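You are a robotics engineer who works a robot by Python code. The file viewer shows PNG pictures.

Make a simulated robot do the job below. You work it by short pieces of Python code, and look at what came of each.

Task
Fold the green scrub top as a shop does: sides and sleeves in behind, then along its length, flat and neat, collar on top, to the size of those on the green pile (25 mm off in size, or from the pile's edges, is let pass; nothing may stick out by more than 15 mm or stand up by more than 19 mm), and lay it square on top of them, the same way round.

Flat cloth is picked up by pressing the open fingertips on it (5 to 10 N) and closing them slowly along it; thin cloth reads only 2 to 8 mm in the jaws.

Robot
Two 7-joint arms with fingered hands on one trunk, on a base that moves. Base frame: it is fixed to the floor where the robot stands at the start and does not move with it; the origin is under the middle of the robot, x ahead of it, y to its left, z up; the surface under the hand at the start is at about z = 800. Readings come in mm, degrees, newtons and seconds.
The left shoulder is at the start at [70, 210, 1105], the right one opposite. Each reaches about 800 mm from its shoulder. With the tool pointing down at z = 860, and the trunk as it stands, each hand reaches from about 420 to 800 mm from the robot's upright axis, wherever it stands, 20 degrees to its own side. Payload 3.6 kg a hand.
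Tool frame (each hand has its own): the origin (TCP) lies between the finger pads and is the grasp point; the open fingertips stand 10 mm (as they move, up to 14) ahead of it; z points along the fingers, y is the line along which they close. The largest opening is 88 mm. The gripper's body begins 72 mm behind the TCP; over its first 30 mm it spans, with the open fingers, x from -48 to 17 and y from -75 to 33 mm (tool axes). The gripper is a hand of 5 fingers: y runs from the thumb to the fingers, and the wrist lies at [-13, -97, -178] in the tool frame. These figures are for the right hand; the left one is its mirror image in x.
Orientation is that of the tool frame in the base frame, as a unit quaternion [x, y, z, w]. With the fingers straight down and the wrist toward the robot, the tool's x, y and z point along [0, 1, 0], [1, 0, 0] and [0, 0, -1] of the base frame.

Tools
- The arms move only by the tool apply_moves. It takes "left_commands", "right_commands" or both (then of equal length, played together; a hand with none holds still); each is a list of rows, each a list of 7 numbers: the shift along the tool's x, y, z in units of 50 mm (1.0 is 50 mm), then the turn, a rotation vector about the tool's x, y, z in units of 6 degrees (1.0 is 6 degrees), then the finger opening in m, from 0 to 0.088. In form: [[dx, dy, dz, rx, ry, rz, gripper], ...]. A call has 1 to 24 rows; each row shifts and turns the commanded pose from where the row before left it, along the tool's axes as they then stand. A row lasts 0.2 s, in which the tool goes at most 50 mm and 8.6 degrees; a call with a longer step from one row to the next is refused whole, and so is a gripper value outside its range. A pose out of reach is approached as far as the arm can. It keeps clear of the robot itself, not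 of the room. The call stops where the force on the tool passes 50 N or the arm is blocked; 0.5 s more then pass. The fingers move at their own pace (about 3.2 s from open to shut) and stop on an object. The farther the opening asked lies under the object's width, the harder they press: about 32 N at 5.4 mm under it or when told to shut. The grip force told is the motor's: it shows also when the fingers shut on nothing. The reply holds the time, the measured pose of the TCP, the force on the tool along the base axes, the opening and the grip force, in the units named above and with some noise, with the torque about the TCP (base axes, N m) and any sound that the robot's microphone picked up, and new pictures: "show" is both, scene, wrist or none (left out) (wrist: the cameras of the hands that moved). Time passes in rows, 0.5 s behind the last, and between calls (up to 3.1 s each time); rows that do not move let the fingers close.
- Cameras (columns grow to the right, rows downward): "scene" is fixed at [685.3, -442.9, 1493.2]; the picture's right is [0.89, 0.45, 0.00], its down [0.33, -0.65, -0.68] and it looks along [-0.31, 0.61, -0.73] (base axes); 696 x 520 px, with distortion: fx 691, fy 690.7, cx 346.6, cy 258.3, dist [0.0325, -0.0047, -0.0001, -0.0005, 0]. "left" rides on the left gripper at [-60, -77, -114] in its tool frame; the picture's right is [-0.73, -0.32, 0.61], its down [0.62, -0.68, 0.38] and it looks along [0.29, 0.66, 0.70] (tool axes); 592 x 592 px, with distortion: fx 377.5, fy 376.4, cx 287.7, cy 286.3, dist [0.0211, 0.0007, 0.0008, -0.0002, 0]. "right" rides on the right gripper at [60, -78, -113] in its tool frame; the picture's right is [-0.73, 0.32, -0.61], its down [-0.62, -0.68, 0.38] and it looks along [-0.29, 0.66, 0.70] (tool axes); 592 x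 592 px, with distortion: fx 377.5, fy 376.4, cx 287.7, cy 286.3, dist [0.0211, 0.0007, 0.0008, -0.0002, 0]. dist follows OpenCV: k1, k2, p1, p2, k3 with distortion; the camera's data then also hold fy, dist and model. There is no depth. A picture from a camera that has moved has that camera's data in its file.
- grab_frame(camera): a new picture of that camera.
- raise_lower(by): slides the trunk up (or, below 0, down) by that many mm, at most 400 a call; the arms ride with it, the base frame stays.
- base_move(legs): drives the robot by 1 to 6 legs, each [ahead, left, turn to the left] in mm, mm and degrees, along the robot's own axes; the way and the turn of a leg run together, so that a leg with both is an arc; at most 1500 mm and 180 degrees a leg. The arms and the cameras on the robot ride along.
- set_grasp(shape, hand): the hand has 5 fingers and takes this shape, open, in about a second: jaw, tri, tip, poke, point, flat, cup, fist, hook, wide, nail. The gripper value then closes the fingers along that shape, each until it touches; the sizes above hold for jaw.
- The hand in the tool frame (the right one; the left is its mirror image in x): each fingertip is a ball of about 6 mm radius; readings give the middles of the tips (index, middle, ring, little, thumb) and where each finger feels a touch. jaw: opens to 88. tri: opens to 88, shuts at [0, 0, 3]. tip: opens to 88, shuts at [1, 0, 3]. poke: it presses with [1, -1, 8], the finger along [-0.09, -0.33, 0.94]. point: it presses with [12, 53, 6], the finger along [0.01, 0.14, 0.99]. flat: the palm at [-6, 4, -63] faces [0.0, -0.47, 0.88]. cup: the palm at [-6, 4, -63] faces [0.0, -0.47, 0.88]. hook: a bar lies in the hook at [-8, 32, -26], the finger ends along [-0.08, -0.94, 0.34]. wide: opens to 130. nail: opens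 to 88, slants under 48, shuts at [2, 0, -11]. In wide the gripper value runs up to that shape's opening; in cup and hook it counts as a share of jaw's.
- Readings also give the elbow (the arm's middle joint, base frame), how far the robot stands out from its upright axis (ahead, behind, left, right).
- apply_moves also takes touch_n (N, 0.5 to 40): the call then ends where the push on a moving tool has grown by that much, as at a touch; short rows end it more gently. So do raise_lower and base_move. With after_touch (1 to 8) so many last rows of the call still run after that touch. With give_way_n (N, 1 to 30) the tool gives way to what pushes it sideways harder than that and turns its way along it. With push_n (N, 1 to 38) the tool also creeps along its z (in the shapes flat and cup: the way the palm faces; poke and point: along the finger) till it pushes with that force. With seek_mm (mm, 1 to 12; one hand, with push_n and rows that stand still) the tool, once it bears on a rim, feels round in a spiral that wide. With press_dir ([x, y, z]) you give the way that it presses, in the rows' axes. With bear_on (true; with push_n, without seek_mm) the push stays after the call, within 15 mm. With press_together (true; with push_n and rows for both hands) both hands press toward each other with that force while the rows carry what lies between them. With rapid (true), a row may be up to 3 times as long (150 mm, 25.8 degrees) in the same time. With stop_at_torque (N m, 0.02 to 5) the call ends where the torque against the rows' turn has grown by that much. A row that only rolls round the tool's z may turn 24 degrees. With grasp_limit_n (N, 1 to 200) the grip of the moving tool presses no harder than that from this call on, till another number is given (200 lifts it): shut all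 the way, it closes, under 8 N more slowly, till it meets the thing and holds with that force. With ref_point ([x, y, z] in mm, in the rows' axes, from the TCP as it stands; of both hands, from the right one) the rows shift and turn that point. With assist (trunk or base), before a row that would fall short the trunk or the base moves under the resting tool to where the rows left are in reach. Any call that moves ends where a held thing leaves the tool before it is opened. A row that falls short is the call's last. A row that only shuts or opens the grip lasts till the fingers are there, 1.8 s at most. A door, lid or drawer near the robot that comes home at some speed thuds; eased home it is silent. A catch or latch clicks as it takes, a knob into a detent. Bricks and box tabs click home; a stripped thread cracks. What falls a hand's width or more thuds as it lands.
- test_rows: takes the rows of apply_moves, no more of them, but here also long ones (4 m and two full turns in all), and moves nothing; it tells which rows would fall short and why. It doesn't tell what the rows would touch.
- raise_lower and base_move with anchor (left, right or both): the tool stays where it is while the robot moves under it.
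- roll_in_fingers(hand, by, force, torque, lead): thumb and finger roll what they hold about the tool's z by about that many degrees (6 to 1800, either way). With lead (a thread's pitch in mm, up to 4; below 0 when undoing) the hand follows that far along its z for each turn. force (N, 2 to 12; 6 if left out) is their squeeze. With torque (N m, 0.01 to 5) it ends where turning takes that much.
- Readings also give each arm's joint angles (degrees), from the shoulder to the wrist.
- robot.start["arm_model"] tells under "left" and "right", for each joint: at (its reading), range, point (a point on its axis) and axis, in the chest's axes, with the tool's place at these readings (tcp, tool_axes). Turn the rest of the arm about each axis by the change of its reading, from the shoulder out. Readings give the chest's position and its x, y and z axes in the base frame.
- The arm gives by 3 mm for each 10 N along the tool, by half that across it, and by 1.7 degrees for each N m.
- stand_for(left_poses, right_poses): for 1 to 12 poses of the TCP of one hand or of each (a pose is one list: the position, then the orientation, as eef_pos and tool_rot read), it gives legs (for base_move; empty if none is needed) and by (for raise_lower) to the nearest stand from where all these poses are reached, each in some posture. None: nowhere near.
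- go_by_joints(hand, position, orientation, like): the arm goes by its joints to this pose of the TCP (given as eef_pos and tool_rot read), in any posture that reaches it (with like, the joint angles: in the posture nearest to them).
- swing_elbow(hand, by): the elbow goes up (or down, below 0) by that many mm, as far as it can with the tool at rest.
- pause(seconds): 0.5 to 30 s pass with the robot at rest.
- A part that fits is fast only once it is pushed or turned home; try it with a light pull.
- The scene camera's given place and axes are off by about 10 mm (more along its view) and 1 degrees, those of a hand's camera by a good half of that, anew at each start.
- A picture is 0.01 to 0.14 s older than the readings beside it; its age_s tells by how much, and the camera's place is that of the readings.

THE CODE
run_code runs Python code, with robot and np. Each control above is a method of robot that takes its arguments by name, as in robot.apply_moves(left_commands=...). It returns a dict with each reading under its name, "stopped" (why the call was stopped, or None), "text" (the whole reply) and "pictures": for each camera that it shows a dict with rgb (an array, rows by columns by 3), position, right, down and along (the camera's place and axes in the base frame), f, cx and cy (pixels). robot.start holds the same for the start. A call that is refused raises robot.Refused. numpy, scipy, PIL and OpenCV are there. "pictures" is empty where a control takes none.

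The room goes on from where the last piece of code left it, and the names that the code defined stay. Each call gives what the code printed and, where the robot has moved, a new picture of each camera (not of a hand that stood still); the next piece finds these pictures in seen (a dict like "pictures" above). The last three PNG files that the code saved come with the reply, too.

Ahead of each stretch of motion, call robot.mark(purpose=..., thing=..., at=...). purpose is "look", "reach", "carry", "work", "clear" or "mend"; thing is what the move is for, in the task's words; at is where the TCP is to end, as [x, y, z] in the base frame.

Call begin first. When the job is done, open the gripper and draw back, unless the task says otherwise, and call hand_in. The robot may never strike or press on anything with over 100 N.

Request:
begin()

```text
The code runs in /workdir/runs/start0.
time: 0.0
left_eef_pos: [533.5, 195.0, 1034.5]
left_tool_rot: [0.707, 0.707, -0.001, -0.001]
left_contact_force: [0.0, 0.0, 0.0]
left_torque: [0.0, 0.0, 0.0]
left_width: 87.6
left_gripper_force: 0.1
left_shape: jaw
left_fingertips: [[-4.6, 49.2, 1.9], [9.4, 50.1, 2.5], [23.3, 49.9, -0.2], [36.1, 47.6, -16.6], [-0.6, -50.0, 1.3]]
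left_joint angles: [124.8, 51.8, -112.6, 112.7, 78.8, -68.2, 63.3]
left_elbow: [249.0, 435.0, 1216.1]
right_eef_pos: [476.8, -261.5, 1081.3]
right_tool_rot: [0.707, 0.708, 0.001, -0.001]
right_contact_force: [0.0, 0.0, 0.0]
right_torque: [0.0, 0.0, 0.0]
right_width: 87.6
right_gripper_force: 0.0
right_shape: jaw
right_fingertips: [[4.9, 49.7, 1.1], [-9.6, 49.6, 3.2], [-23.3, 49.8, -0.1], [-35.6, 47.3, -16.5], [0.7, -49.3, 0.8]]
right_joint angles: [-12.4, 129.0, 25.7, 120.0, 98.9, -52.5, 51.8]
right_elbow: [139.0, -441.0, 1298.0]
trunk travel left (down, up): [-641.0, 299.0]
robot x, y, heading: [-1.0, 0.1, 0.0]
stands out: [600.0, 270.0, 510.0, 520.0]
chest position: [2.6, -0.1, 1104.9]
chest axes: [[1.0, 0.0, -0.0023], [0.0, 1.0, 0.0001], [0.0023, -0.0001, 1.0]]
at 0 s; pictures: scene, right, left
```

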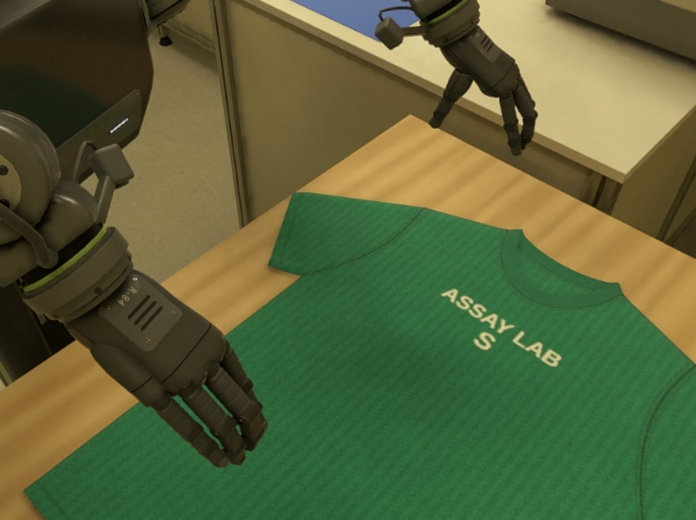

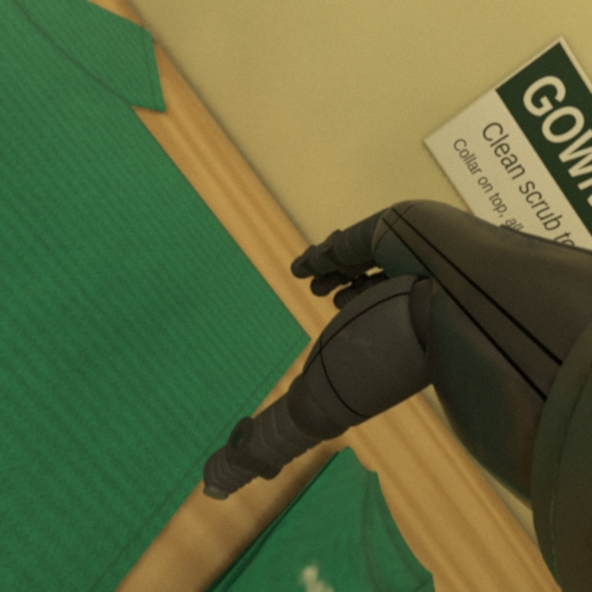

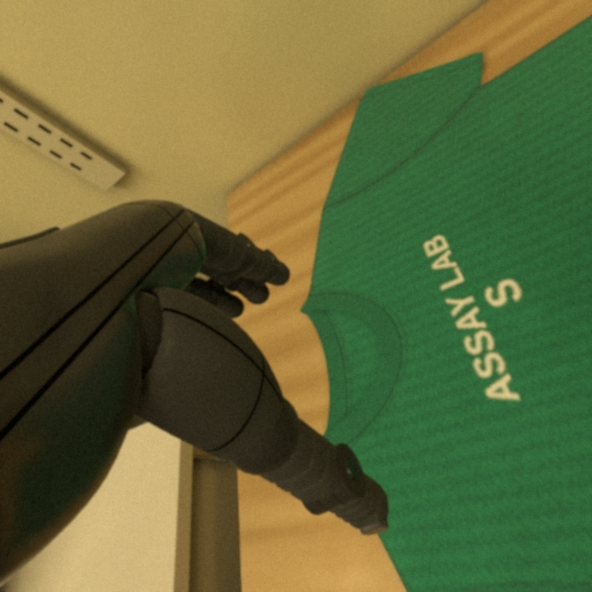

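```python
import numpy as np, cv2
from PIL import Image
S=robot.start
print(S.keys())
for k,p in S['pictures'].items():
    print(k,{a:(b if a!='rgb' else b.shape) for a,b in p.items()})
print(S['arm_model'])
def up(p,name,s=2,crop=None):
    im=p['rgb'] if isinstance(p,dict) else p
    if crop: im=im[crop[1]:crop[3],crop[0]:crop[2]]
    Image.fromarray(im).resize((im.shape[1]*s,im.shape[0]*s),Image.BICUBIC).save(name)
for k,p in S['pictures'].items(): up(p,k+'0.png')
```

```text
dict_keys(['stopped', 'text', 'time', 'left_eef_pos', 'left_tool_rot', 'left_contact_force', 'left_torque', 'left_width', 'left_gripper_force', 'left_shape', 'left_fingertips', 'left_joint angles', 'left_elbow', 'right_eef_pos', 'right_tool_rot', 'right_contact_force', 'right_torque', 'right_width', 'right_gripper_force', 'right_shape', 'right_fingertips', 'right_joint angles', 'right_elbow', 'trunk travel left (down, up)', 'robot x, y, heading', 'stands out', 'chest position', 'chest axes', 'pictures', 'arm_model'])
scene {'position': array([ 685.3, -442.9, 1493.2]), 'right': array([0.8937, 0.4486, 0.    ]), 'down': array([ 0.3284, -0.6542, -0.6813]), 'along': array([-0.3057,  0.6089, -0.732 ]), 'f': 691.0, 'cx': 346.6, 'cy': 258.3, 'fy': 690.7, 'dist': array([ 0.0325, -0.0047, -0.0001, -0.0005,  0.    ]), 'model': 'radial', 'age_s': 0.045, 'rgb': (520, 696, 3)}
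right {'position': array([ 398.4, -202.4, 1195.8]), 'right': array([ 0.323 , -0.7276,  0.6052]), 'down': array([-0.68  , -0.6232, -0.3862]), 'along': array([ 0.6581, -0.2867, -0.6961]), 'f': 377.5, 'cx': 287.7, 'cy': 286.3, 'fy': 376.4, 'dist': array([ 0.0211,  0.0007,  0.0008, -0.0002,  0.    ]), 'model': 'radial', 'age_s': 0.035, 'rgb': (592, 592, 3)}
left {'position': array([ 456.3,  135.6, 1148.8]), 'right': array([-0.3245, -0.7246, -0.6079]), 'down': array([-0.681 ,  0.625 , -0.3815]), 'along': array([ 0.6565,  0.2903, -0.6962]), 'f': 377.5, 'cx': 287.7, 'cy': 286.3, 'fy': 376.4, 'dist': array([ 0.0211,  0.0007,  0.0008, -0.0002,  0.    ]), 'model': 'radial', 'age_s': 0.043, 'rgb': (592, 592, 3)}
{'left': {'at': [124.82, 51.81, -112.59, 112.69, 78.8, -68.2, 63.31], 'range': [[-66.0, 170.0], [-23.0, 147.0], [-147.0, 147.0], [2.0, 144.0], [-164.0, 164.0], [-81.0, 81.0], [-172.0, 172.0]], 'point': [[67.4, 142.5, 0.3], [67.4, 210.4, 0.3], [114.1, 282.8, 32.9], [246.6, 435.0, 111.8], [321.2, 372.3, 118.4], [431.4, 208.0, 109.8], [464.6, 208.0, 66.0]], 'axis': [[0.0, -1.0, 0.0001], [-0.5729, 0.0001, 0.8196], [-0.5067, -0.7861, -0.3541], [0.2814, 0.2374, -0.9298], [-0.5563, 0.8298, 0.0435], [-0.7123, -0.4492, -0.5392], [-0.6039, 0.0008, 0.7971]], 'slides': [False, False, False, False, False, False, False], 'tcp': [528.7, 195.2, -67.8], 'tool_axes': [[0.0004, 1.0, -0.0007], [1.0, -0.0004, 0.0026], [0.0026, -0.0007, -1.0]]}, 'right': {'at': [-12.36, 128.99, 25.75, 119.97, 98.86, -52.48, 51.8], 'range': [[-66.0, 170.0], [-23.0, 147.0], [-147.0, 147.0], [2.0, 144.0], [-164.0, 164.0], [-81.0, 81.0], [-172.0, 172.0]], 'point': [[67.4, -142.2, 0.3], [67.4, -210.1, 0.3], [79.7, -281.7, 56.9], [136.0, -440.6, 193.0], [223.8, -398.0, 193.2], [373.9, -274.2, 156.2], [407.3, -274.1, 112.5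]], 'axis': [[0.0, -1.0, 0.0001], [-0.9773, 0.0, 0.2118], [0.1333, -0.7772, 0.615], [-0.2762, 0.5668, 0.7762], [0.758, 0.625, -0.1867], [0.6264, -0.6176, 0.4755], [0.6059, 0.002, -0.7955]], 'slides': [False, False, False, False, False, False, False], 'tcp': [471.7, -261.2, -21.1], 'tool_axes': [[-0.002, 1.0, 0.0011], [1.0, 0.002, 0.0051], [0.0051, 0.0011, -1.0]]}}
at 0 s; pictures: scene0.png, right0.png, left0.png
```

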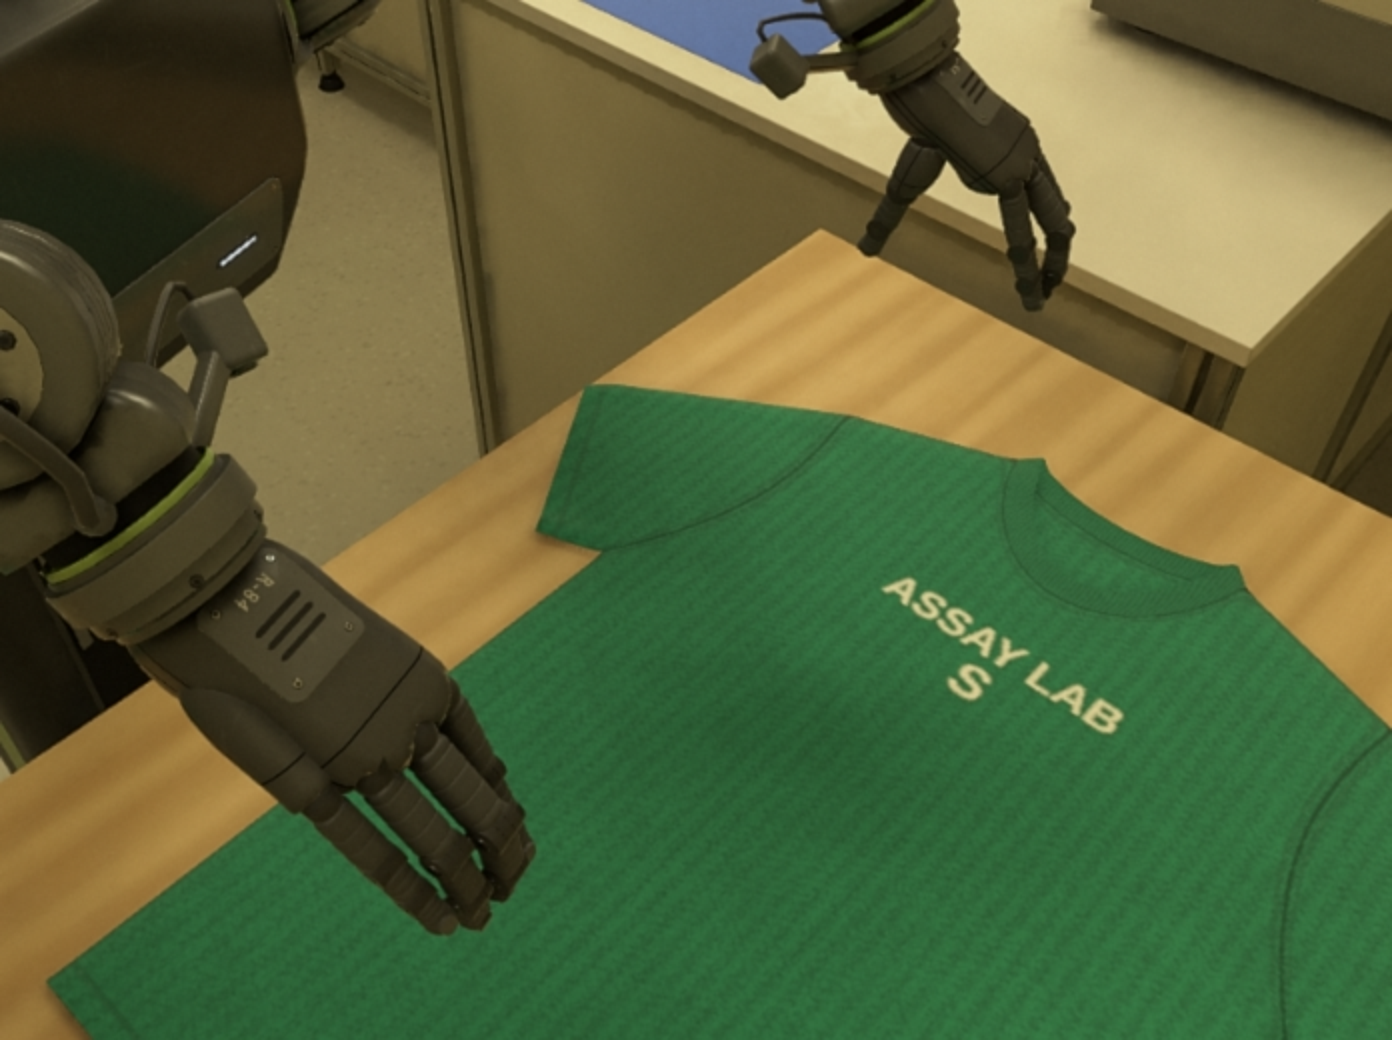

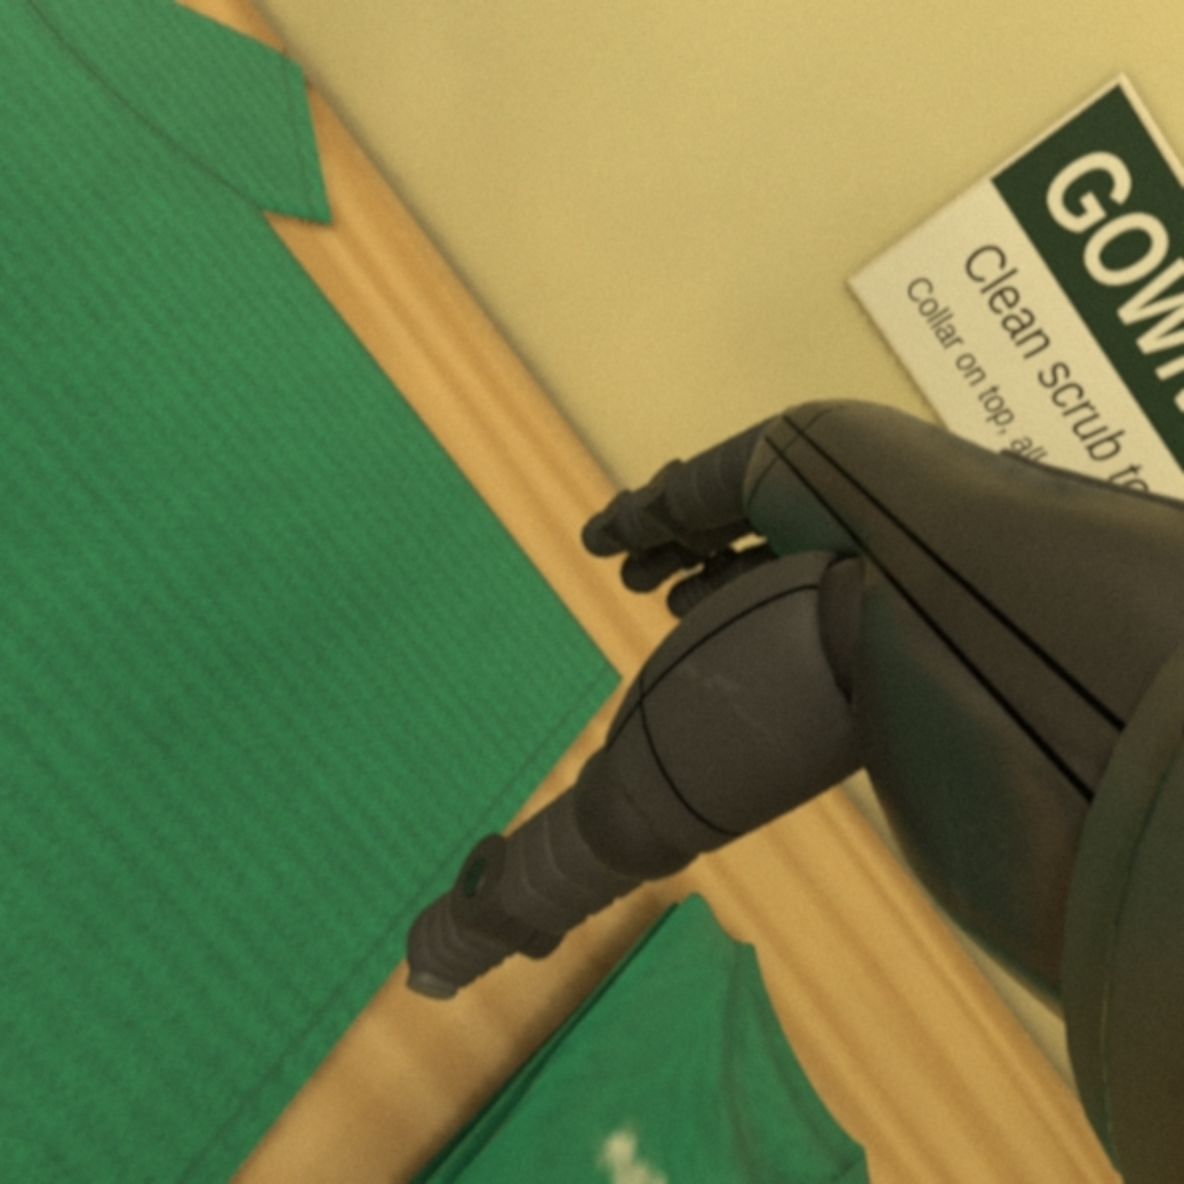

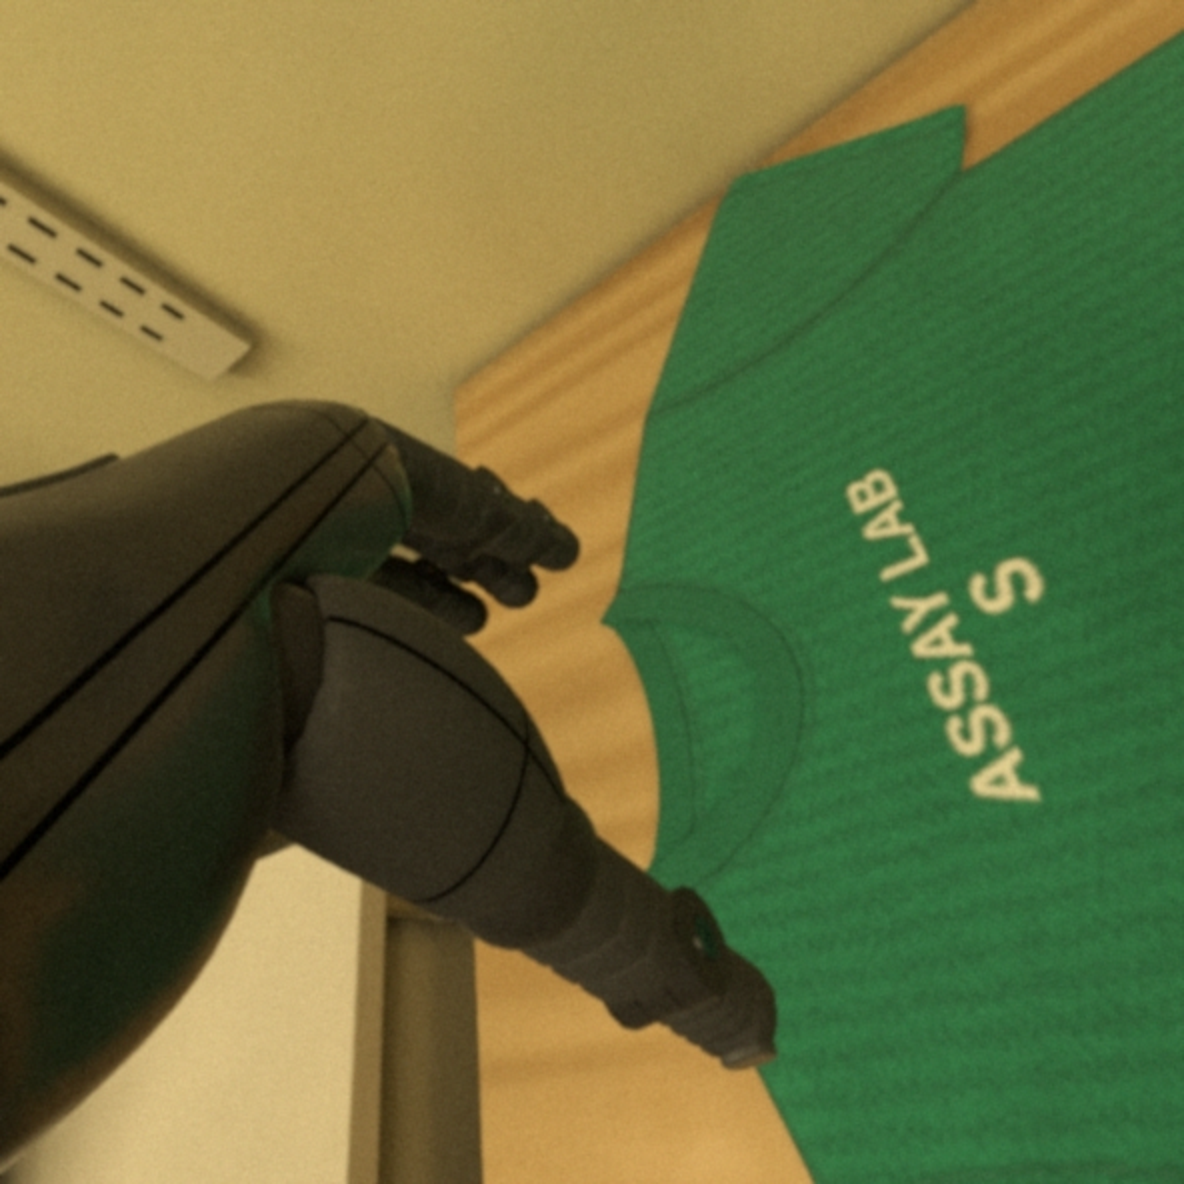

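```python
def proj(p,P):
    P=np.asarray(P,float); d=P-p['position']
    x=d@p['right']; y=d@p['down']; z=d@p['along']
    z=np.where(z<1,np.nan,z)
    a=x/z;b=y/z;r2=a*a+b*b;k1,k2,p1,p2,k3=p['dist']
    f=1+k1*r2+k2*r2**2+k3*r2**3
    f=np.where(r2>2.5,np.nan,f)
    aa=a*f+2*p1*a*b+p2*(r2+2*a*a); bb=b*f+p1*(r2+2*b*b)+2*p2*a*b
    return np.stack([p['f']*aa+p['cx'],p['fy']*bb+p['cy']],-1)
def ray(p,u,v):
    K=np.array([[p['f'],0,p['cx']],[0,p['fy'],p['cy']],[0,0,1]])
    a,b=cv2.undistortPoints(np.array([[[u,v]]],float),K,np.array(p['dist']))[0,0]
    d=a*p['right']+b*p['down']+p['along']; return d/np.linalg.norm(d)
def hit(p,u,v,z=800):
    d=ray(p,u,v); return p['position']+d*(z-p['position'][2])/d[2]
def tri(obs):
    A=np.zeros((3,3));b=np.zeros(3)
    for p,u,v in obs:
        d=ray(p,u,v);M=np.eye(3)-np.outer(d,d);A+=M;b+=M@p['position']
    X=np.linalg.solve(A,b)
    return X,[float(np.linalg.norm(np.cross(X-p['position'],ray(p,u,v)))) for p,u,v in obs]
def top(p,z=800,xr=(150,1000),yr=(-850,550),s=1.0,grid=True,name=None):
    xs=np.arange(xr[1],xr[0],-1/s); ys=np.arange(yr[1],yr[0],-1/s)
    X,Y=np.meshgrid(xs,ys,indexing='ij')
    uv=proj(p,np.stack([X,Y,np.full_like(X,z)],-1)); uv=np.nan_to_num(uv,nan=-10).astype(np.float32)
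    im=cv2.remap(p['rgb'],uv[...,0],uv[...,1],cv2.INTER_CUBIC)
    if grid: im=gridon(im,xr,yr,s)
    if name: Image.fromarray(im).save(name)
    return im
def gridon(im,xr,yr,s,step=100):
    im=im.copy(); o=im.copy()
    for x in range(int(np.ceil(xr[0]/step))*step,int(xr[1])+1,step):
        r=int(round((xr[1]-x)*s)); cv2.line(o,(0,r),(im.shape[1],r),(255,255,255),1); cv2.putText(im,str(x),(2,r-2),0,0.45,(255,255,255),1); cv2.putText(o,str(x),(2,r-2),0,0.45,(255,255,255),1)
    for y in range(int(np.ceil(yr[0]/step))*step,int(yr[1])+1,step):
        c=int(round((yr[1]-y)*s)); cv2.line(o,(c,0),(c,im.shape[0]),(255,255,255),1); cv2.putText(im,str(y),(c+2,12),0,0.45,(255,255,255),1); cv2.putText(o,str(y),(c+2,12),0,0.45,(255,255,255),1)
    return cv2.addWeighted(im,0.7,o,0.3,0)
P0=S['pictures']
for k in P0: top(P0[k],name='t_'+k+'.png')
sc,L,R=P0['scene'],P0['left'],P0['right']
print(tri([(sc,1240/2,567/2),(L,603/2,622/2)]))
print(tri([(sc,968/2,683/2),(L,1007/2,585/2)]))
print(tri([(R,333/2,224/2),(L,965/2,105/2)]))
print(tri([(R,263/2,211/2),(L,962/2,172/2)]))
```

```text
(array([743.5650866 , 279.16842179, 784.35786562]), [6.82602628152279, 6.826026281522892])
(array([611.33633555,  95.66587203, 788.89750596]), [3.6510356014546024, 3.651035601454688])
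(array([872.04663293, -74.67766128, 801.83251638]), [4.562567285780976, 4.562567285781139])
(array([832.92929965, -42.8568975 , 800.23979757]), [5.0613726527658365, 5.061372652765648])
at 0 s; pictures: t_scene.png, t_right.png, t_left.png
```

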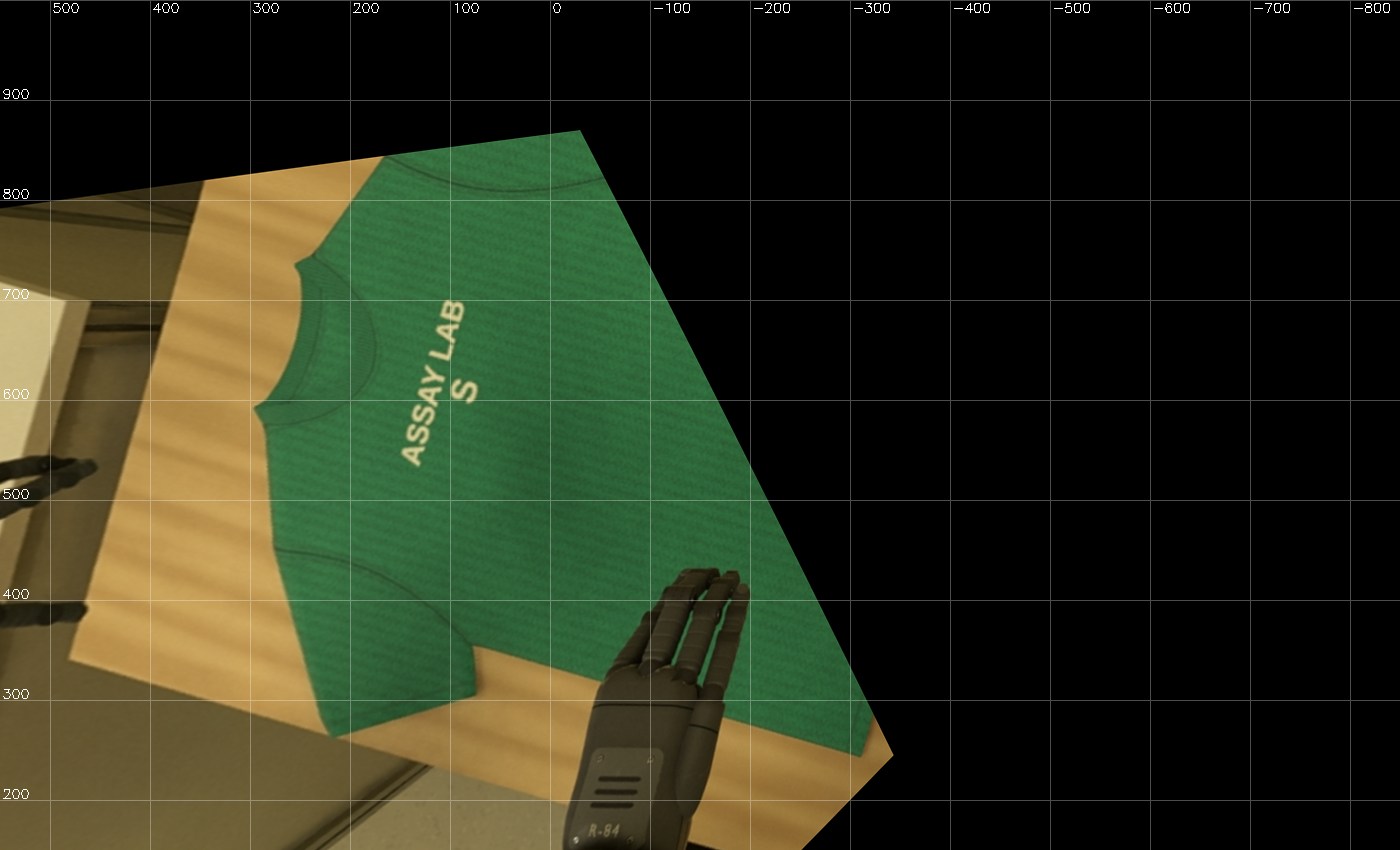

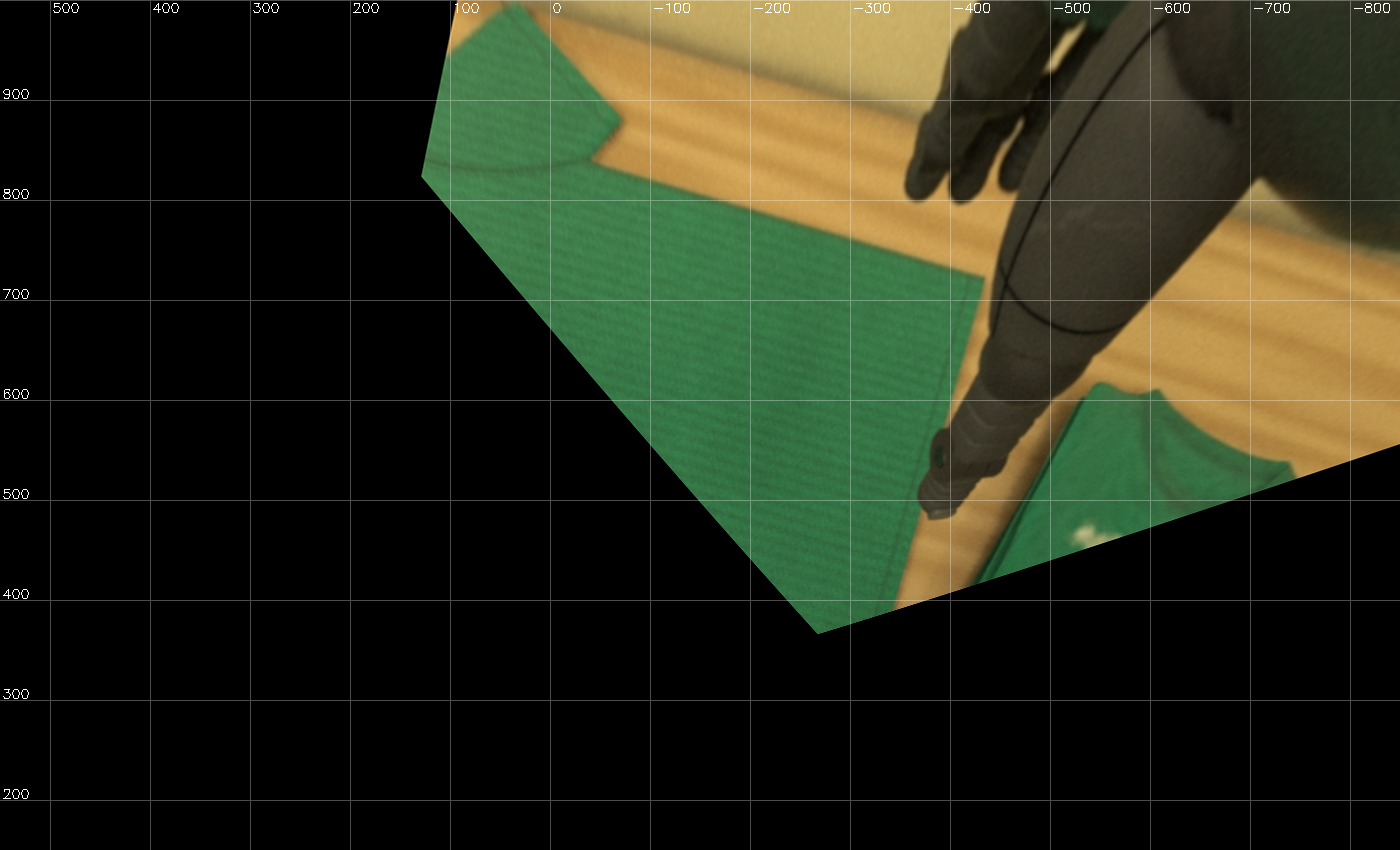

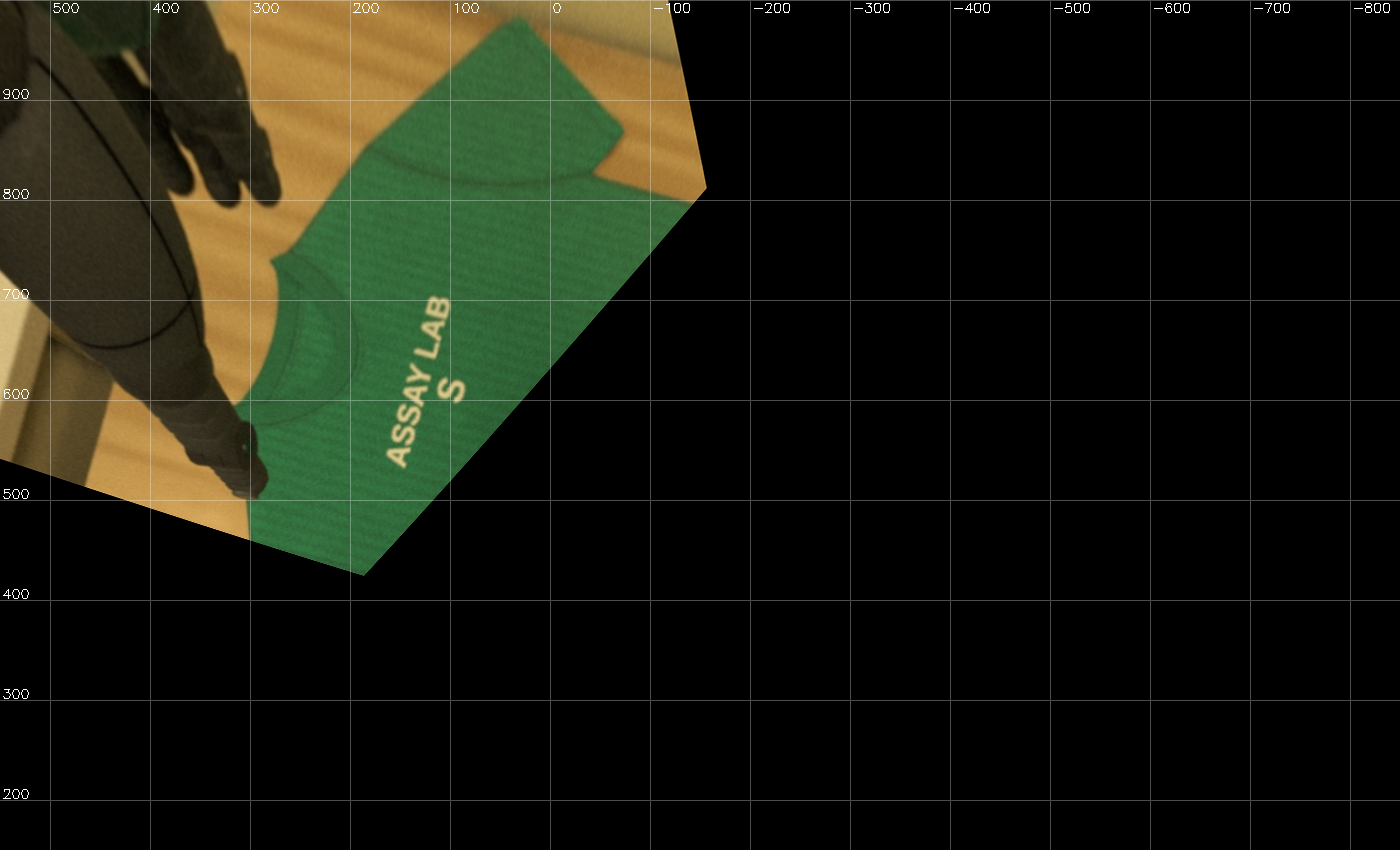

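```python
from scipy.spatial.transform import Rotation as Rot, Slerp
last=S
def pose(h,r=None):
    r=r or last
    return np.array(r[h+'_eef_pos'],float),Rot.from_quat(r[h+'_tool_rot'])
RD=Rot.from_matrix(np.array([[0,1,0],[1,0,0],[0,0,-1.]]).T)
def ori(yaw=0,pitch=0,roll=0):
    # yaw about base z; pitch>0: fingers point toward tool +y (away from the wrist); roll about tool y
    return Rot.from_euler('z',yaw,degrees=True)*RD*Rot.from_euler('x',-pitch,degrees=True)*Rot.from_euler('y',roll,degrees=True)
CAM={}
for h in('left','right'):
    p,R_=pose(h,S); c=P0[h]
    CAM[h]=(R_.inv().apply(c['position']-p),R_.inv().apply([c['right'],c['down'],c['along']]))
def camat(h,p,R_):
    c=dict(P0[h]); c['position']=p+R_.apply(CAM[h][0]); c['right'],c['down'],c['along']=R_.apply(CAM[h][1]); return c
def torows(p0,R0,seq):
    rows=[];p,R_=p0,R0
    for q,Q,g in seq:
        d=R_.inv().apply(q-p)/50; w=np.degrees((R_.inv()*Q).as_rotvec())/6
        rows.append([*map(float,d),*map(float,w),float(g)]); p,R_=q,Q
    return rows
def line(p0,R0,g0,p1,R1,g1,n,ease=True):
    sl=Slerp([0,1],Rot.concatenate([R0,R1])); out=[]
    for i in range(1,n+1):
        t=i/n
        if ease: t=0.5*t+0.5*(3*t*t-2*t**3)
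        out.append((p0+(np.array(p1)-p0)*t,sl(min(t,1)),g0+(g1-g0)*t))
    return out
print(ori(0,20).apply([0,0,1]))
print(tri([(sc,1045/2,458/2),(L,655/2,868/2)]))
# hand mask
g=cv2.GaussianBlur(R['rgb'],(0,0),2).astype(int)
mask=np.zeros((592,592),np.uint8)
cv2.fillPoly(mask,[np.array([[285,265],[400,195],[592,240],[592,592],[530,592],[525,505],[435,390],[215,505],[198,470],[295,380],[320,320]])],1)
dist=cv2.distanceTransform(np.pad(1-mask,1),cv2.DIST_L2,3)[1:-1,1:-1]
a=np.radians(-28); e1=np.array([np.cos(a),np.sin(a),0]); e2=np.array([-np.sin(a),np.cos(a),0])
c0=hit(R,695/2,895/2,830); print(c0)
pts=np.array([c0+e1*i+e2*j for i in np.linspace(20,-360,6) for j in np.linspace(20,-280,6)])
res=[]
for yaw in range(-90,-19,10):
  for pit in (-30,-20,-10,0):
    for x in range(250,551,50):
      for y in range(-600,-249,50):
        for z in (1080,1130,1180):
            p=np.array([x,y,z],float); c=camat('right',p,ori(yaw,pit)); uv=proj(c,pts)
            if np.isnan(uv).any() or uv.min()<0 or uv.max()>591: continue
            m=dist[uv[:,1].astype(int),uv[:,0].astype(int)].min()
            if m>5: res.append((np.linalg.norm(p-pose('right')[0])+3*abs(yaw)+3*abs(pit),yaw,pit,x,y,z,m))
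res.sort()
for r in res[:25]: print(r)
```

```text
[ 0.34202014  0.         -0.93969262]
(array([594.6101183 , 314.34579866, 787.89756981]), [3.813558045122558, 3.8135580451226345])
[ 598.87681613 -521.20251859  830.        ]
(np.float64(442.81069991497), -80, 0, 300, -250, 1180, np.float32(5.4772))
(np.float64(446.1120569010945), -80, 0, 300, -300, 1180, np.float32(9.4236))
(np.float64(460.32414985374464), -70, 0, 250, -300, 1180, np.float32(10.2522))
(np.float64(472.7016939420072), -70, 0, 250, -350, 1180, np.float32(16.0173))
(np.float64(487.6129641194096), -80, 0, 250, -250, 1180, np.float32(11.2072))
(np.float64(502.7016939420072), -70, -10, 250, -350, 1180, np.float32(6.8465))
(np.float64(523.4822393025709), -70, -10, 250, -400, 1180, np.float32(20.055))
(np.float64(580.9858196124062), -70, -20, 250, -450, 1180, np.float32(13.37))
at 0 s; pictures: none, as the robot has not moved
```

```python
TH=-16.3
a=np.radians(TH); U=np.array([np.cos(a),np.sin(a),0]); V=np.array([-np.sin(a),np.cos(a),0]); Z=np.array([0,0,1.])
def W(u,v,z): return U*u+V*v+Z*z
def T(p): p=np.asarray(p); return np.array([p@U,p@V,p[...,2]]).T
def show(r):
    for k in r:
        if k in('text','pictures','arm_model','chest axes'): continue
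        if 'fingertips' in k or 'elbow' in k: continue
        print(k,r[k])
    for h in('left','right'):
        if h+'_eef_pos' in r: print(h,'uvz',T(r[h+'_eef_pos']).round(1))
robot.mark(purpose='reach',thing='green scrub top',at=[594,134,1034])
last=robot.base_move(legs=[[14,96,TH]])
print(last['text'])
```

```text
time: 1.8
left_eef_pos: [594.3, 130.9, 1034.6]
left_tool_rot: [0.8, 0.6, -0.002, -0.001]
left_contact_force: [0.2, -0.2, -0.1]
left_torque: [0.01, 0.02, 0.0]
left_width: 87.6
left_gripper_force: 0.1
left_shape: jaw
left_fingertips: [[-4.6, 49.2, 1.9], [9.4, 50.1, 2.5], [23.3, 49.9, -0.2], [36.1, 47.6, -16.6], [-0.6, -50.0, 1.3]]
left_joint angles: [124.9, 51.9, -112.6, 112.7, 78.9, -68.3, 63.2]
left_elbow: [388.0, 440.0, 1216.0]
right_eef_pos: [411.8, -291.3, 1081.7]
right_tool_rot: [0.8, 0.6, 0.0, 0.0]
right_contact_force: [-0.1, 0.2, 0.4]
right_torque: [-0.03, 0.0, -0.05]
right_width: 87.6
right_gripper_force: 0.0
right_shape: jaw
right_fingertips: [[4.9, 49.7, 1.1], [-9.6, 49.6, 3.2], [-23.3, 49.8, -0.1], [-35.6, 47.3, -16.5], [0.7, -49.3, 0.8]]
right_joint angles: [-12.4, 129.1, 25.8, 119.9, 99.0, -52.5, 51.8]
right_elbow: [37.0, -369.0, 1298.0]
trunk travel left (down, up): [-641.0, 299.0]
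robot x, y, heading: [27.8, 90.6, -16.5]
stands out: [600.0, 270.0, 510.0, 520.0]
chest position: [30.0, 92.3, 1104.8]
chest axes: [[0.9598, -0.2806, -0.0025], [0.2806, 0.9598, -0.0005], [0.0025, -0.0002, 1.0]]
at 2 s; pictures: scene, right, left
```

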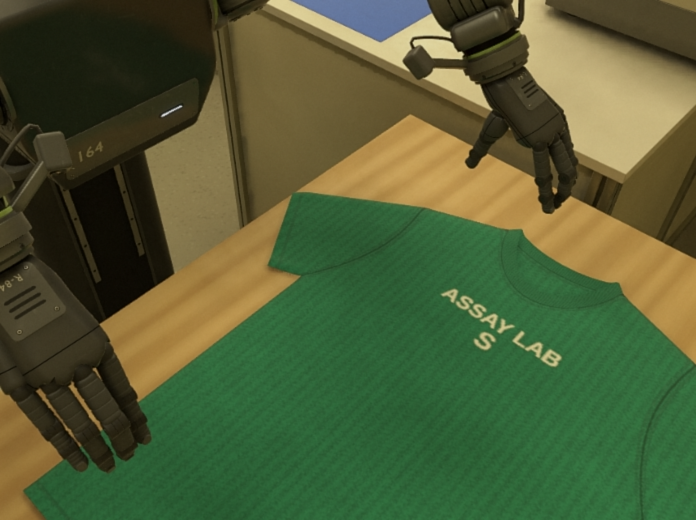

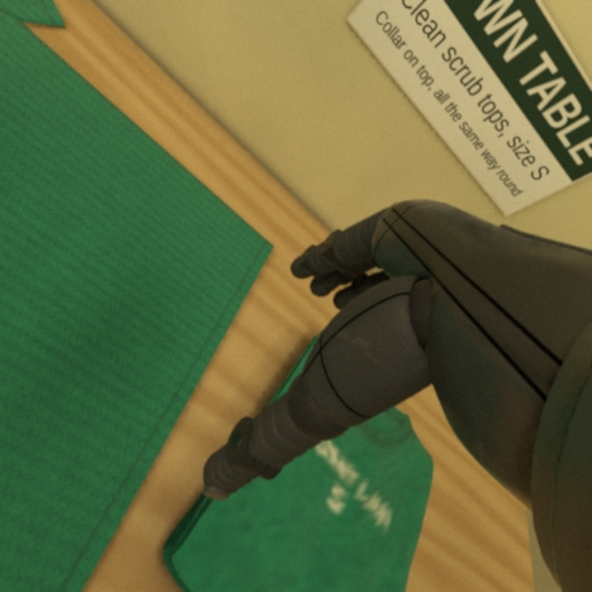

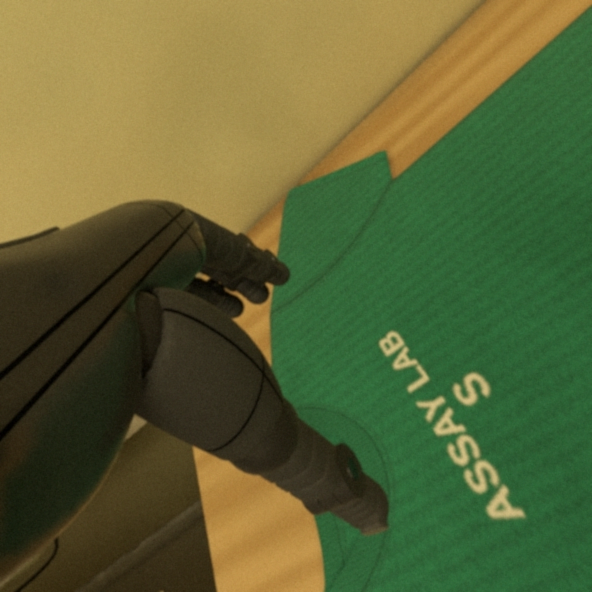

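```python
P1=dict(seen)
def topT(p,z=800,ur=(150,1000),vr=(-750,600),s=1.0,grid=True,name=None,step=100):
    us=np.arange(ur[1],ur[0],-1/s); vs=np.arange(vr[1],vr[0],-1/s)
    A,B=np.meshgrid(us,vs,indexing='ij')
    uv=proj(p,A[...,None]*U+B[...,None]*V+Z*z); uv=np.nan_to_num(uv,nan=-10).astype(np.float32)
    im=cv2.remap(p['rgb'],uv[...,0],uv[...,1],cv2.INTER_CUBIC)
    if grid: im=gridon(im,ur,vr,s,step)
    if name: Image.fromarray(im).save(name)
    return im
up(P1['right'],'r1.png',3,(140,300,480,592))
a1=topT(P1['right'],820,(350,850),(-700,-200),1.5,step=50); a0=topT(P0['right'],820,(350,850),(-700,-200),1.5,step=50)
Image.fromarray(np.hstack([a0,a1])).save('pile.png')
topT(P1['right'],800,name='t1.png')
```

```text
at 2 s; pictures: r1.png, pile.png, t1.png
```

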